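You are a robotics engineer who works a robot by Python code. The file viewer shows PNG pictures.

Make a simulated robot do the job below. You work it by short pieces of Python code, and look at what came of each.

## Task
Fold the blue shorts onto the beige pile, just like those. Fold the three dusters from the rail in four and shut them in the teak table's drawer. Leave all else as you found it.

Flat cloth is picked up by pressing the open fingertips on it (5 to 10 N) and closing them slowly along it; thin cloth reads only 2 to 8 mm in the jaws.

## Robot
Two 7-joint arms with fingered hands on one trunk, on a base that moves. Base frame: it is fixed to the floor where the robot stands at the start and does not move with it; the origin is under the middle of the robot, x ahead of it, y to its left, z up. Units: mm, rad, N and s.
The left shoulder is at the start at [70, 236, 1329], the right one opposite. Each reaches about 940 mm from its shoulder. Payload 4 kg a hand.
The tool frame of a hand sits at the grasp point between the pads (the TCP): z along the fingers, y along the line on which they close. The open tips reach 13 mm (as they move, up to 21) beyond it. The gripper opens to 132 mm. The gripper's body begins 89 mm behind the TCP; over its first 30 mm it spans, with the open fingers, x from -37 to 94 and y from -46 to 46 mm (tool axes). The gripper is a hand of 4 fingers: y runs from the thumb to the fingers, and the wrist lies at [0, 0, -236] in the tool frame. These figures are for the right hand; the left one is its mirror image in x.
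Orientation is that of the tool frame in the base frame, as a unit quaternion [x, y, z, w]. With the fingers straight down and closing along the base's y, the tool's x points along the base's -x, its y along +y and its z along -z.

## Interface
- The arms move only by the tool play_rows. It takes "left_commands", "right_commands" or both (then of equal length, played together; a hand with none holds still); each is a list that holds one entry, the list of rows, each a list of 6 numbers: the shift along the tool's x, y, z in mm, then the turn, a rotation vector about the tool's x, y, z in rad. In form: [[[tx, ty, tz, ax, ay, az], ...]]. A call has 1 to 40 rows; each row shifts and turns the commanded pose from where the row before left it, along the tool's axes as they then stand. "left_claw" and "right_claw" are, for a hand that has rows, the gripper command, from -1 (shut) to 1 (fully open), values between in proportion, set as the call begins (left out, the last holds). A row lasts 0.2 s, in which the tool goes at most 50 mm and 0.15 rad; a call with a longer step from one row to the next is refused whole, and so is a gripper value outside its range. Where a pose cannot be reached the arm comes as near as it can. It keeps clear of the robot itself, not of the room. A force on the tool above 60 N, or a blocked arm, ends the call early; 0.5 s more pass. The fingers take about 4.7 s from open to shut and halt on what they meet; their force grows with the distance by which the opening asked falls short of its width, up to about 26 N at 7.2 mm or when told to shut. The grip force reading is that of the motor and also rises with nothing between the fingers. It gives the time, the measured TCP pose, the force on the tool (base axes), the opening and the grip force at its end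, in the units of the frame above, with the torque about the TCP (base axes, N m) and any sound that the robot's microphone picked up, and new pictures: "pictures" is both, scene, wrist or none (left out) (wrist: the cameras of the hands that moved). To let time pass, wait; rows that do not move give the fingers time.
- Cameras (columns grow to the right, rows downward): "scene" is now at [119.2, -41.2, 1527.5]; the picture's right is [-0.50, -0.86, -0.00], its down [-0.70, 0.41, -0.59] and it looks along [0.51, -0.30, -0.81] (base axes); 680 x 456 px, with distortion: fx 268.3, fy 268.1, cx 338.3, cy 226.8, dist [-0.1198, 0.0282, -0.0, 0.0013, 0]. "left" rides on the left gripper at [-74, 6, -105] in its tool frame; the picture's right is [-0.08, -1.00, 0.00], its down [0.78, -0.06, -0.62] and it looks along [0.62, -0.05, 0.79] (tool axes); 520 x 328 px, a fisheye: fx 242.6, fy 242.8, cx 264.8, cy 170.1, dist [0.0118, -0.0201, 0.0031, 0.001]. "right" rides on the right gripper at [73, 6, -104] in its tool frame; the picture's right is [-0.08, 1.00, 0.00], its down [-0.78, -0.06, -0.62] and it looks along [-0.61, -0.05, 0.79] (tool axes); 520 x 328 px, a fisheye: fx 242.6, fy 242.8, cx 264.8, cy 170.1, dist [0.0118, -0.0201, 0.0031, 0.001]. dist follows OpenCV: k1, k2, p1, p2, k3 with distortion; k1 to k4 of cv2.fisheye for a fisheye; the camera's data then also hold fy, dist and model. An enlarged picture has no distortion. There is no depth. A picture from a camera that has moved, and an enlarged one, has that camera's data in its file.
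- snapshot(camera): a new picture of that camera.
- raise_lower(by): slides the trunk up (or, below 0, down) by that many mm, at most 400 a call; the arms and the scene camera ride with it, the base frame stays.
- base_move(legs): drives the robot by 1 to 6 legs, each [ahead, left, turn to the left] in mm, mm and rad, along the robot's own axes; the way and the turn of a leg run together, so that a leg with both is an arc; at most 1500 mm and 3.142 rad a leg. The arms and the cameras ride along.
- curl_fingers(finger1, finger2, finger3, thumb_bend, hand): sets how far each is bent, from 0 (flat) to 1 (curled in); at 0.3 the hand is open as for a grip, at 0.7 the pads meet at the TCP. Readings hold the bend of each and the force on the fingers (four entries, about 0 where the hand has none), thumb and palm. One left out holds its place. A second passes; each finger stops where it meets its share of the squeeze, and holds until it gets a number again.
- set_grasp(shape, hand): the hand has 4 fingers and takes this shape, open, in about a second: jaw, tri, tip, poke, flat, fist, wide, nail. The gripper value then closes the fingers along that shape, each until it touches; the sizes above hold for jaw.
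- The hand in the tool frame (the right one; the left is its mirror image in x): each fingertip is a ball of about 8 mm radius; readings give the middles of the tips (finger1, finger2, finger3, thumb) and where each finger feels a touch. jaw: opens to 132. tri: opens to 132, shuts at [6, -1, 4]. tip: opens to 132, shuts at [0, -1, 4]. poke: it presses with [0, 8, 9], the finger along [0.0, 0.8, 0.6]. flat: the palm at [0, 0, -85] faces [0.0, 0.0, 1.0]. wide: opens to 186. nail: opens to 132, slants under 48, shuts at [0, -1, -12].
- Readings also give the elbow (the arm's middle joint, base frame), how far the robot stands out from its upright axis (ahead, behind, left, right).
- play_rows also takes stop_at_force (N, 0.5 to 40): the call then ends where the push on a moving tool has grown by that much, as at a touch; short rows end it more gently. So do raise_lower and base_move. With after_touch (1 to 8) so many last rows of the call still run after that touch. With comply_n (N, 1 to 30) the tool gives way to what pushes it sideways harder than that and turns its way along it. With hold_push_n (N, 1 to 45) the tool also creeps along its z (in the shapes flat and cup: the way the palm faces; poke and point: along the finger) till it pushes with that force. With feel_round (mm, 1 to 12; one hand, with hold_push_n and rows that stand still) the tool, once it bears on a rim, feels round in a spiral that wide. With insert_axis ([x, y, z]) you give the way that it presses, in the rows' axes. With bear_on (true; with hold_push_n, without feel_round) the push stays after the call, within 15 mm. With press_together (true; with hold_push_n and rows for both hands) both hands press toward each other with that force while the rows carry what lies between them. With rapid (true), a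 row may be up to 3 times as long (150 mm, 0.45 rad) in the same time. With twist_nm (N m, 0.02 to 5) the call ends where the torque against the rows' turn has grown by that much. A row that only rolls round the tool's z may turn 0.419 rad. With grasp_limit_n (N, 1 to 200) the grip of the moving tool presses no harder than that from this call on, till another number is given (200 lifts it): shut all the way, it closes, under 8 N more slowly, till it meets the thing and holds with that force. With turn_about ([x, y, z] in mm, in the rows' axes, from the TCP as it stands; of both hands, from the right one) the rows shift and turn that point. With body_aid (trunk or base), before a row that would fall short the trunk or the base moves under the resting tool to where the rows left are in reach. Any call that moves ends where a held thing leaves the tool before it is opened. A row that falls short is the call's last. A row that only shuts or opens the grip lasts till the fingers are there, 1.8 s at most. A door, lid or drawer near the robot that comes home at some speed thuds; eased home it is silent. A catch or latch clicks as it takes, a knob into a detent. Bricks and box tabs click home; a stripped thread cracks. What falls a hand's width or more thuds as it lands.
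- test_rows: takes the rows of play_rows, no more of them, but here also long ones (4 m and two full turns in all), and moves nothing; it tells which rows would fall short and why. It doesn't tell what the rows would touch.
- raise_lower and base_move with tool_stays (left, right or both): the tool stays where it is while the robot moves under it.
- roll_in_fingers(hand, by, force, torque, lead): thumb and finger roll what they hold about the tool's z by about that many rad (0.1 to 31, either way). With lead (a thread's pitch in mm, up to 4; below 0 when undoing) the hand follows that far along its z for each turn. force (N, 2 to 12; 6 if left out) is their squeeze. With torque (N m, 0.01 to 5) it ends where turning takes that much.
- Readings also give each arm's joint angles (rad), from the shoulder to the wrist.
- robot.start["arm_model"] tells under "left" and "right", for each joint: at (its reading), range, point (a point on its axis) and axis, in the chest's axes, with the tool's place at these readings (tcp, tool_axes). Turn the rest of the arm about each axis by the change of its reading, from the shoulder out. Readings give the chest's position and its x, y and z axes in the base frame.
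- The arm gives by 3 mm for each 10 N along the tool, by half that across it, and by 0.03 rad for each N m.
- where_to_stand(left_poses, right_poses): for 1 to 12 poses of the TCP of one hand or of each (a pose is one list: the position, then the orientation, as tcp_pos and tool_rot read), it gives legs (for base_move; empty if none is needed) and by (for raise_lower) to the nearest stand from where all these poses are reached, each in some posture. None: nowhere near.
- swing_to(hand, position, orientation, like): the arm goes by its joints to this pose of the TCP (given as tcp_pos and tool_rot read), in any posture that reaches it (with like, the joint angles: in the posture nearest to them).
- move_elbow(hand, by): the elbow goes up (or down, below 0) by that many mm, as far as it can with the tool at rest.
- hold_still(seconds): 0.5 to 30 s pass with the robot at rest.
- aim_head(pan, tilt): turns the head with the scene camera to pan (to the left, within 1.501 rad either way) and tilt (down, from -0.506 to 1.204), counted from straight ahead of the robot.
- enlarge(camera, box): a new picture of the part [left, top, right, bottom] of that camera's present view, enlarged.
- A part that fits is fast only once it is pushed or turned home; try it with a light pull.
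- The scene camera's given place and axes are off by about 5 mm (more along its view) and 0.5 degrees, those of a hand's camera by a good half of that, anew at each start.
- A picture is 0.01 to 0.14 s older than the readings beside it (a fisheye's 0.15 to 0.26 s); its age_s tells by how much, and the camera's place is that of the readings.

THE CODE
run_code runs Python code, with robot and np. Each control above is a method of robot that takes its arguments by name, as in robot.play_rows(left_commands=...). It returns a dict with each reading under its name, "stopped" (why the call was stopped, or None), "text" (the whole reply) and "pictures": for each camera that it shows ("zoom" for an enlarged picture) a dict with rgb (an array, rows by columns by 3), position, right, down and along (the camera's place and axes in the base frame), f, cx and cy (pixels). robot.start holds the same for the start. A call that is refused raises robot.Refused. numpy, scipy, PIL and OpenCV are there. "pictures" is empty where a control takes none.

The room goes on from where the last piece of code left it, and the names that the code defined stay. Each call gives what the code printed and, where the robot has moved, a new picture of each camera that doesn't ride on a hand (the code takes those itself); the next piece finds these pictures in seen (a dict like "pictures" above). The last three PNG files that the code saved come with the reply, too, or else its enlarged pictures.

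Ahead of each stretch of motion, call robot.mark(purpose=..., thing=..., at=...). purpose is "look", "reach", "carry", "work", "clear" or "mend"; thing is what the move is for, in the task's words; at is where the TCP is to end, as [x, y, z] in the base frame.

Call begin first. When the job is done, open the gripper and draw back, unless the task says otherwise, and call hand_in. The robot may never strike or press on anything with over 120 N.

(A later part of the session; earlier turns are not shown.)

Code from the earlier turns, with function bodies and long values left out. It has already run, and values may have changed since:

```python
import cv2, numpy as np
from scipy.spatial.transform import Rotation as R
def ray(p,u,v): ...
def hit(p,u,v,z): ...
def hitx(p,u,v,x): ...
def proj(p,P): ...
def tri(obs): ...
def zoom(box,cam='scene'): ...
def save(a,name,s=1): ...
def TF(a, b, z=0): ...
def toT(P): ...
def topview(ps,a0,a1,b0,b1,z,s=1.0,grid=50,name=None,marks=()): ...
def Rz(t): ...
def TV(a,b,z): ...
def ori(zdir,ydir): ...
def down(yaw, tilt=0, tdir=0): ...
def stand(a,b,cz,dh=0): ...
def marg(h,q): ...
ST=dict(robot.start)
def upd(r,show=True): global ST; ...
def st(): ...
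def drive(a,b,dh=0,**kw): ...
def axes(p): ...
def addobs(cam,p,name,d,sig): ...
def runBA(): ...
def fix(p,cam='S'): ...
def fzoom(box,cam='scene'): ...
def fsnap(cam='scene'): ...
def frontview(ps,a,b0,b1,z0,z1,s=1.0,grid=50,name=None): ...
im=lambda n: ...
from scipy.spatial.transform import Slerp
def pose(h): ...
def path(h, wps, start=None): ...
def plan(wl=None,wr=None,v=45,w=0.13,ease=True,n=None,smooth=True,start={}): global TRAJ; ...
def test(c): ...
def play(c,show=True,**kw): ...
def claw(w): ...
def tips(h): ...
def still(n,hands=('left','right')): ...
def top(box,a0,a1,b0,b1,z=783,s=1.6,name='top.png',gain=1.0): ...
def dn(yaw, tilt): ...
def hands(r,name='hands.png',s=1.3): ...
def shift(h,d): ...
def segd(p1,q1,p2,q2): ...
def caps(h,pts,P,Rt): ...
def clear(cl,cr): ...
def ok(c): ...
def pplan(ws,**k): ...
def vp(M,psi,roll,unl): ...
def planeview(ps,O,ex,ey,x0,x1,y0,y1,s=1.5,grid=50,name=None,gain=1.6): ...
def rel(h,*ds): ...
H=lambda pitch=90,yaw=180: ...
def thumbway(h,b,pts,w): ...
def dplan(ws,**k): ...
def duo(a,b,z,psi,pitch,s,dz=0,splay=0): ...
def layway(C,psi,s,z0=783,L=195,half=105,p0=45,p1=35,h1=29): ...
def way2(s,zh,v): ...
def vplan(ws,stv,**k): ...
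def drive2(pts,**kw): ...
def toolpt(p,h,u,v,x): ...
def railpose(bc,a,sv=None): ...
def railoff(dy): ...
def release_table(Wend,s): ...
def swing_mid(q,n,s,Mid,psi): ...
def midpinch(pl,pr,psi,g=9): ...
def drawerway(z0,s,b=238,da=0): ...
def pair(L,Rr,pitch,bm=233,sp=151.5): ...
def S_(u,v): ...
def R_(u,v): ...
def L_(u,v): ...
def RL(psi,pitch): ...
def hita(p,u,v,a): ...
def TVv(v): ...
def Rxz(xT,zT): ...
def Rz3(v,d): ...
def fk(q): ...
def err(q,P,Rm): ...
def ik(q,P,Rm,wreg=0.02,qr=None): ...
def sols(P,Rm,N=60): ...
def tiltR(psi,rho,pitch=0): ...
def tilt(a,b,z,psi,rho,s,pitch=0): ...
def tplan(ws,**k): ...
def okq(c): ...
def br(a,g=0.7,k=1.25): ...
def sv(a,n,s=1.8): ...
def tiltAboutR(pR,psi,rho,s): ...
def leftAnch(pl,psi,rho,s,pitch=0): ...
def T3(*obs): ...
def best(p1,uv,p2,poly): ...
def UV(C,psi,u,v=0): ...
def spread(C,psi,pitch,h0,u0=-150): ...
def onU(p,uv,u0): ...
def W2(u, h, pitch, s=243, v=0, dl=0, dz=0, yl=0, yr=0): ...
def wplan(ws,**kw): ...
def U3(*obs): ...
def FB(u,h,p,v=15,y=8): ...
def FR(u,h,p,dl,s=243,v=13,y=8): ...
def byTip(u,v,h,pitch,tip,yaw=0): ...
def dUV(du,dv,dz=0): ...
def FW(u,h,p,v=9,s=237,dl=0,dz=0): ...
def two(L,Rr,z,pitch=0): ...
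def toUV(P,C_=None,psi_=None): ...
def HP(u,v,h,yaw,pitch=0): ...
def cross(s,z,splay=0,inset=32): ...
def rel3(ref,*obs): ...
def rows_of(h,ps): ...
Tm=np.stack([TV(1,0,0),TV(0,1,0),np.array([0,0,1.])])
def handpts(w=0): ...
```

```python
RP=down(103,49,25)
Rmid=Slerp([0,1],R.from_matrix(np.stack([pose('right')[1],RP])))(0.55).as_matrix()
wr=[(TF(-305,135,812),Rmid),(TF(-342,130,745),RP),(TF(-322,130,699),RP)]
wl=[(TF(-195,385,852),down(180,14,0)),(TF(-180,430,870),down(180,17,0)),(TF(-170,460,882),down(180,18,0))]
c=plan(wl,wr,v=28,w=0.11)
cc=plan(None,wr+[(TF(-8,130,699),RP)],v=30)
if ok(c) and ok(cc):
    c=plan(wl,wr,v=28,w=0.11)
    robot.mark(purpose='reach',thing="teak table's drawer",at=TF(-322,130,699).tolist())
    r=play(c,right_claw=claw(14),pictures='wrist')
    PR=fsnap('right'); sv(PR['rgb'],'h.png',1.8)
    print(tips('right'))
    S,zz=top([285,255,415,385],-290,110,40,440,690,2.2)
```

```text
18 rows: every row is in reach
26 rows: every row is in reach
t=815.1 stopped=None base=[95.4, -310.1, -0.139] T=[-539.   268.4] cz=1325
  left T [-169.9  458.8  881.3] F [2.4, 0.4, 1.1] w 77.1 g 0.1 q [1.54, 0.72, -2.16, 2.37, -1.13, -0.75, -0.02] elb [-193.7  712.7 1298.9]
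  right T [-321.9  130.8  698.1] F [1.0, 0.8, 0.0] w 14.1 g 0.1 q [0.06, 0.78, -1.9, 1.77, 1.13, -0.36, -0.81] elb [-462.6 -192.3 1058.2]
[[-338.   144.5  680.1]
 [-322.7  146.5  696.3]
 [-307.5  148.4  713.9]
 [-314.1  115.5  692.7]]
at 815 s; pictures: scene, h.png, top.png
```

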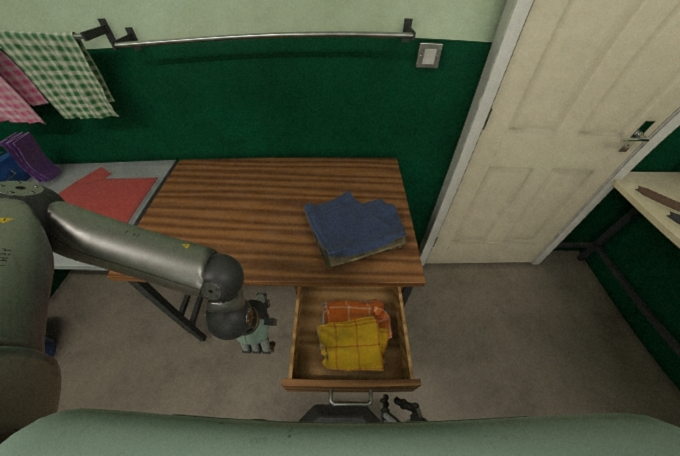

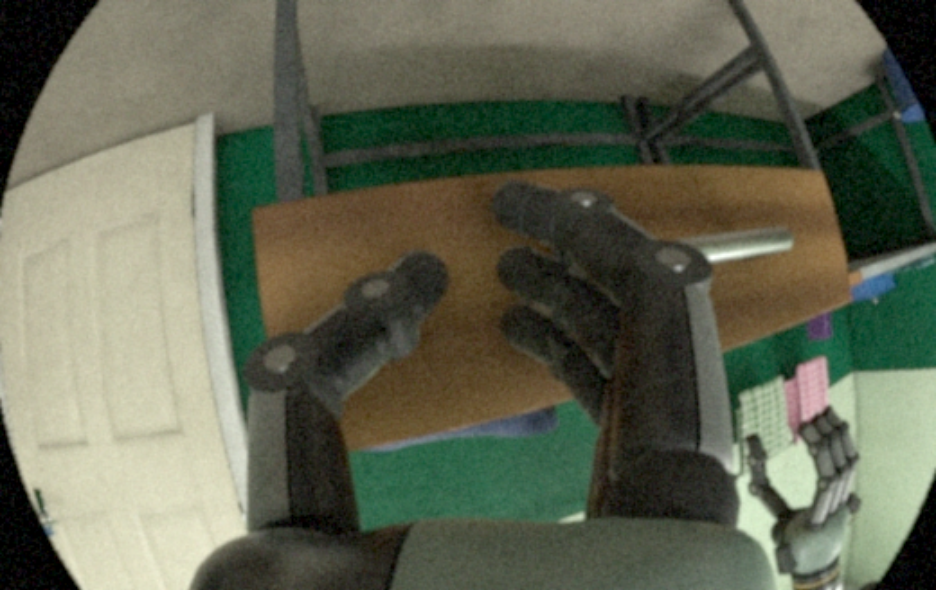

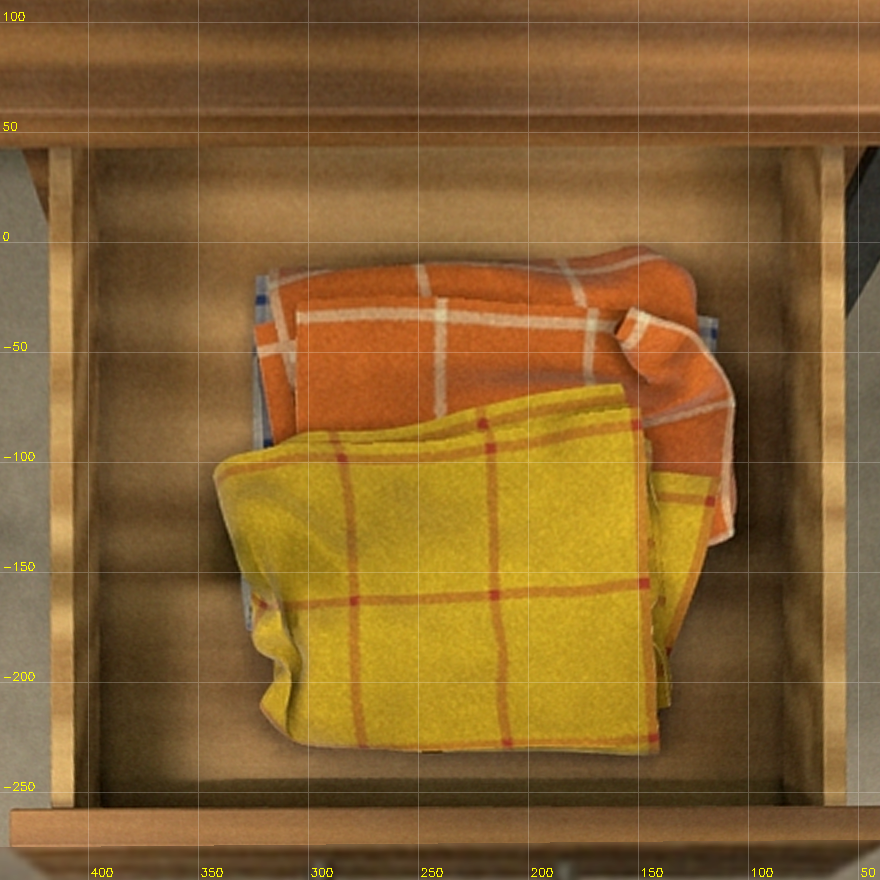

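```python
robot.mark(purpose='work',thing="teak table's drawer",at=TF(-12,130,699).tolist())
A=[-317,-312,-307,-300,-288,-270,-247,-222,-197,-172,-147,-122,-99,-79,-62,-49,-40,-34]
c={'right_commands':rows_of('right',[(TF(a,130,699),RP) for a in A])}
if ok(c):
    r=play(c)
    print(ST.get('sound'),r['text'][:200])
    if not r['stopped']:
        a0=toT(pose('right')[0])[0]
        c={'right_commands':rows_of('right',[(TF(a,130,699),RP) for a in list(np.arange(a0+4,-17,4))+list(np.arange(-16,-3,2.))])}
        r=play(c,stop_at_force=6)
        print([l for l in r['text'].split('\n') if 'sound' in l or 'heard' in l or 'microphone' in l])
    Z=fzoom([280,250,440,350]); sv(Z['rgb'],'z.png',1.4)
    PR=fsnap('right'); sv(PR['rgb'],'h.png',1.8)
```

```text
18 rows: every row is in reach
t=819.1 stopped=None base=[95.4, -310.1, -0.139] T=[-539.   268.4] cz=1326
  left T [-170.   459.   881.4] F [2.4, 0.4, 1.1] w 77.1 g 0.1 q [1.54, 0.72, -2.16, 2.37, -1.13, -0.75, -0.02] elb [-193.7  712.7 1298.9]
  right T [-37.  131.1 698.2] F [-3.4, 2.6, 0.2] w 13.8 g 0.0 q [0.52, 0.75, -1.65, 1.56, 0.37, -0.45, -0.31] elb [-331.6 -181.7 1086.2]
None time: 819.1
left_tcp_pos: [487.6, -173.6, 881.4]
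left_tool_rot: [-0.647, 0.746, -0.115, 0.102]
left_ft_force: [2.4, 0.4, 1.1]
left_torque: [-0.07, 0.46, -0.04]
left_width: 77.1
left_gripper_force: 0.1
t=821.7 stopped=stopped in row 11 (right hand): the force on the tool changed by as much as was asked; the commanded pose now lies on the row's line, as far along as the tool got base=[95.5, -310.1, -0.139] T=[-538.9  268.4] cz=1326
  left T [-169.7  458.9  881.3] F [2.0, 0.7, 1.3] w 77.1 g 0.0 q [1.54, 0.72, -2.16, 2.37, -1.13, -0.75, -0.02] elb [-193.7  712.7 1298.9]
  right T [-15.2 129.2 698.8] F [-1.2, 1.9, -0.3] w 13.5 g 0.2 q [0.54, 0.73, -1.62, 1.52, 0.33, -0.44, -0.29] elb [-325.5 -175.6 1085.9]
[]
at 822 s; pictures: scene, z.png, h.png
```

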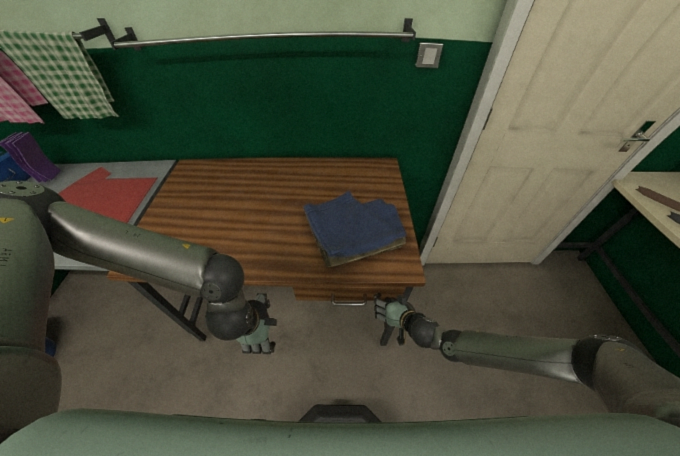

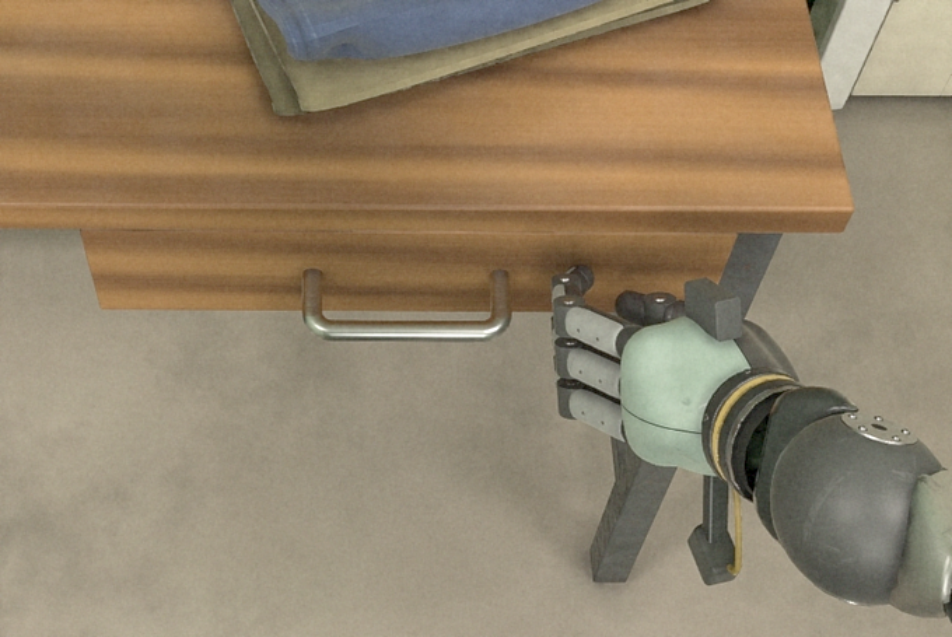

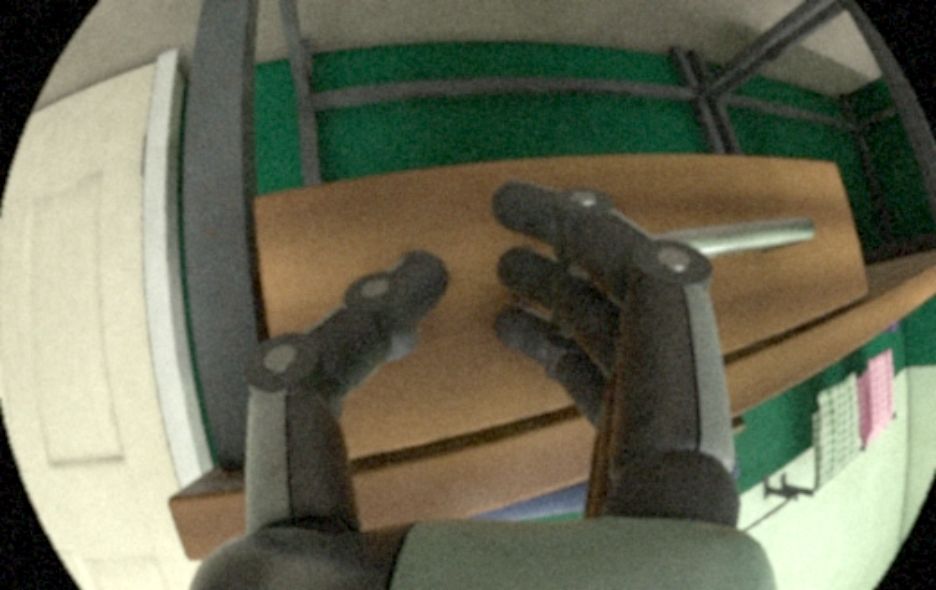

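```python
k=1.4
print('bar',toT(hit(Z,405/k,328/k,695)),'posts',toT(hit(Z,313/k,272/k,695)),toT(hit(Z,500/k,273/k,695)))
print('table edge',toT(hit(Z,400/k,207/k,783)),'lower',toT(hit(Z,400/k,231/k,755)))
print(r['text'][:1500])
```

```text
bar [-22.1 239.6 695. ] posts [ 12.5 293.4 695. ] [ 12.8 182.9 695. ]
table edge [  7.3 244.4 783. ] lower [  7.7 243.7 755. ]
time: 821.7
left_tcp_pos: [487.9, -173.7, 881.3]
left_tool_rot: [-0.648, 0.746, -0.115, 0.102]
left_ft_force: [2.0, 0.7, 1.3]
left_torque: [-0.13, 0.41, -0.06]
left_width: 77.1
left_gripper_force: 0.0
left_shape: jaw
left_bend: [0.46, 0.47, 0.47, 0.47]
left_finger forces: [0.0, 0.0, 0.0, 0.0, 0.0, 0.1]
left_fingertips: [[-23.4, 46.7, 4.9], [0.1, 46.1, 5.0], [22.9, 47.6, 4.7], [-0.6, -47.0, 3.9]]
left_joint angles: [1.536, 0.721, -2.157, 2.367, -1.133, -0.754, -0.021]
left_elbow: [500.0, 80.9, 1298.9]
right_tcp_pos: [594.2, -521.9, 698.8]
right_tool_rot: [-0.038, 0.909, 0.103, 0.401]
right_ft_force: [-1.2, 1.9, -0.3]
right_torque: [-0.07, 0.06, -0.03]
right_width: 13.5
right_gripper_force: 0.2
right_shape: jaw
right_bend: [0.66, 0.65, 0.67, 0.66]
right_finger forces: [0.0, 0.0, 2.3, 0.1, 0.0, 0.0]
right_fingertips: [[22.8, 14.9, 5.1], [0.5, 14.8, 5.6], [-23.7, 12.2, 5.1], [0.2, -17.5, 4.1]]
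right_touch: [-, -, [-28.7, 11.9, 14.1], -]
right_joint angles: [0.543, 0.73, -1.623, 1.517, 0.33, -0.44, -0.288]
right_elbow: [244.0, -779.8, 1085.9]
right joints allow a turn about the tool's z of: [4.538, -3.316]
trunk travel left (down, up): [-805.0, 135.0]
robot x, y, heading: [95.5, -310.1, -0.139]
stands out: [550.0, 290.0, 530.0, 520.0]
chest position: [98.3, -312.1, 1326.0]
chest axes: [[0.9904, -0.1381, -0.0025], [0.1381, 0.9904, 0.0], [0.0025, -0.0003, 1.0]]
head pan, tilt: [0.002, 0.848]
stopped in row 11 (right hand): the force on the tool changed by as much as was asked; the c
at 822 s; pictures: none, as the robot has not moved
```

```python
wr=[(TF(-90,112,712),RP),(TF(-170,50,790),down(103,42,22))]
wl=[(TF(-180,465,884),down(180,18,0)),(TF(-190,470,886),down(180,18,0))]
c=plan(None,wr,v=22)
n=len(c['right_commands'][0]); c['left_commands']=[[[0.]*6]*n]
if ok(c):
    robot.mark(purpose='clear',thing="teak table's drawer",at=TF(-170,50,790).tolist())
    r=play(c,right_claw=1,left_claw=1)
    S=fsnap(); sv(S['rgb'],'s.png',1.6)
    Z=fzoom([280,170,440,320]); sv(Z['rgb'],'z.png',1.4)
    sv(robot.start['pictures']['scene']['rgb'],'s0.png',1.6)
```

```text
12 rows: every row is in reach
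t=824.6 stopped=None base=[95.4, -310.1, -0.139] T=[-539.   268.4] cz=1326
  left T [-169.8  458.5  881.4] F [2.4, 0.6, 1.3] w 131.1 g 0.1 q [1.54, 0.72, -2.16, 2.37, -1.13, -0.75, -0.02] elb [-193.7  712.7 1298.9]
  right T [-170.    50.1  790.2] F [0.8, 0.5, -0.2] w 131.7 g 0.1 q [0.41, 1.17, -1.71, 2.13, 0.55, -0.64, -0.52] elb [-407.1 -276.2 1174.2]
at 825 s; pictures: scene, s.png, z.png, s0.png
```

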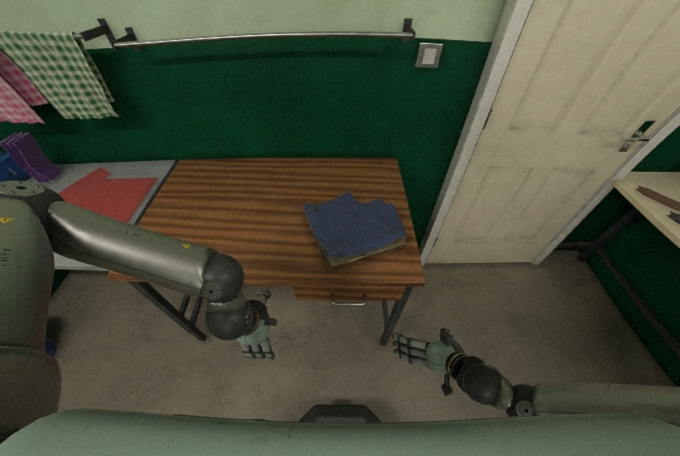

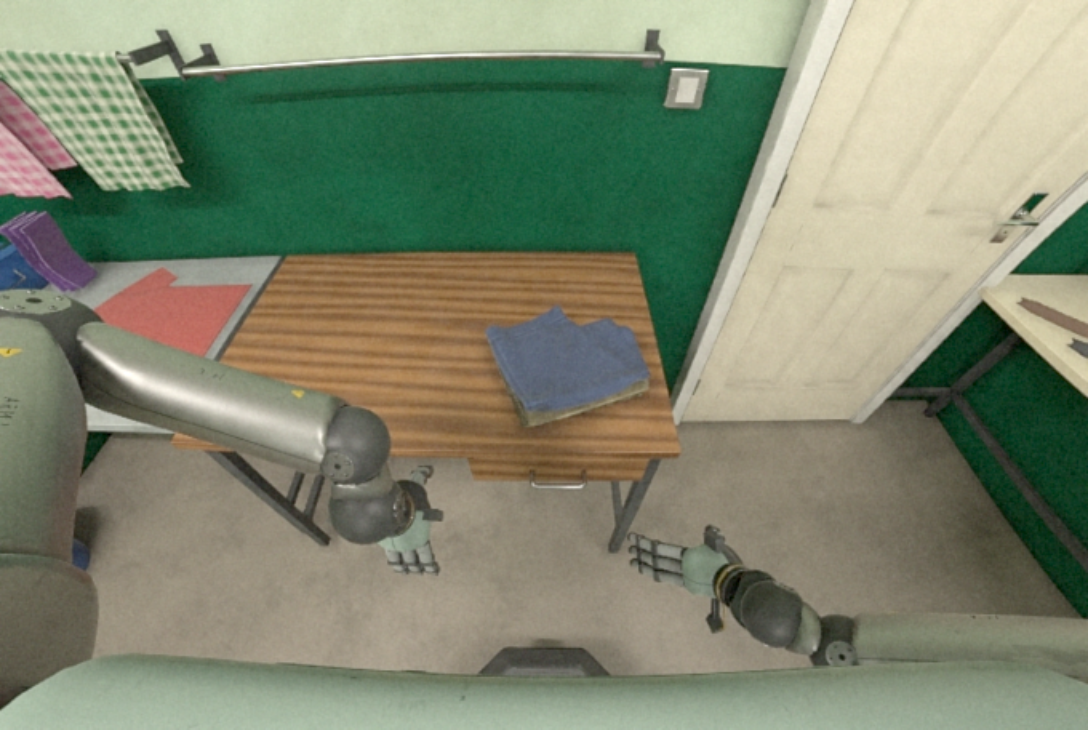

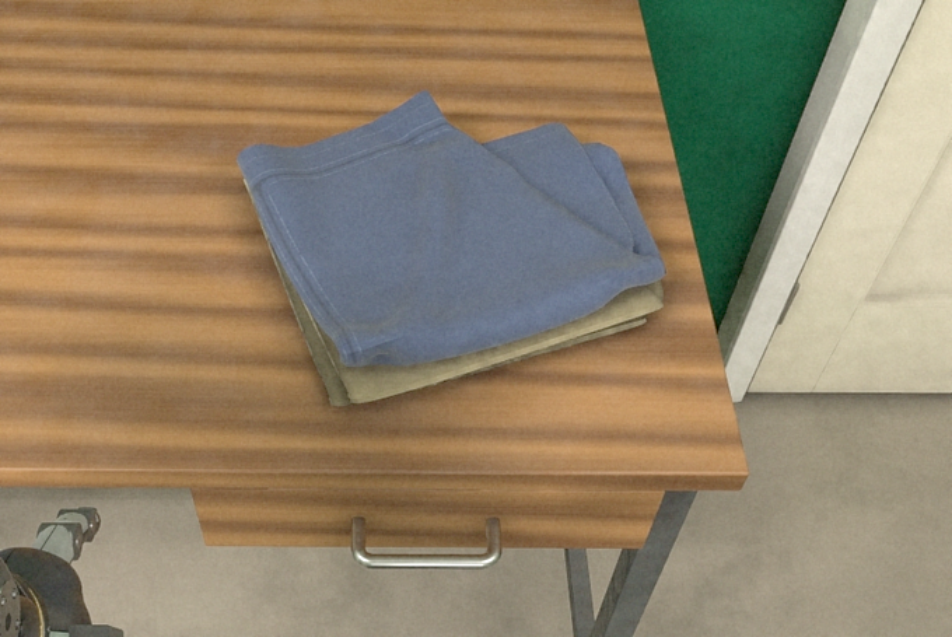

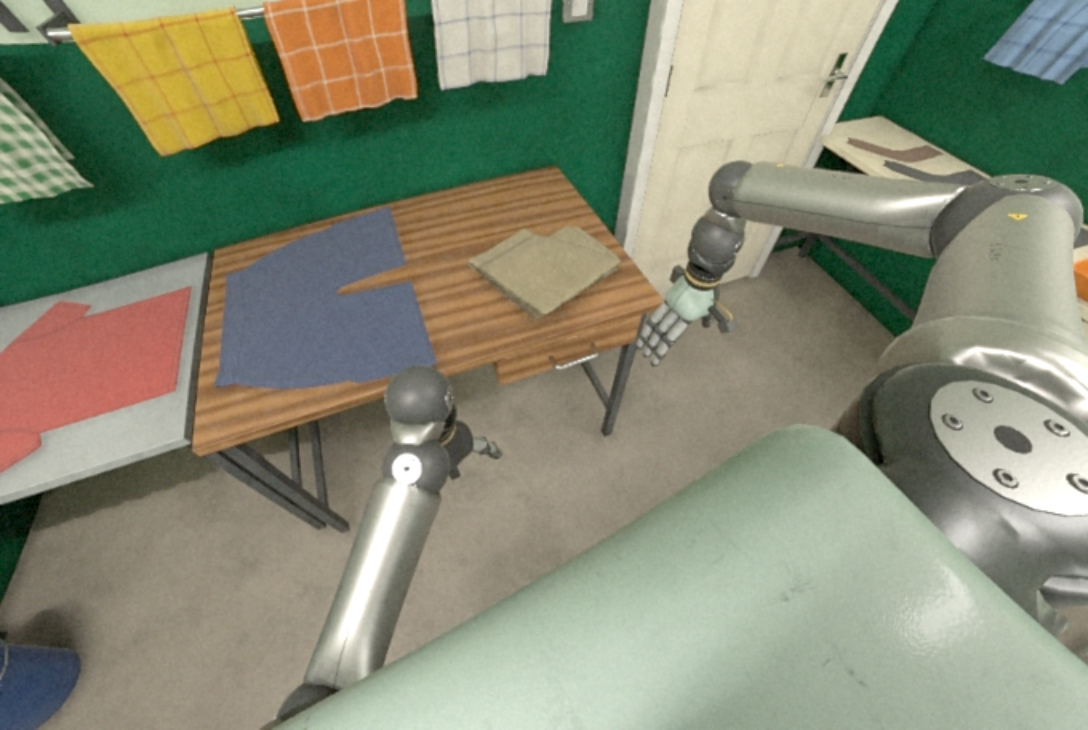

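Request:
hand_in()

```text
Handed in.
```

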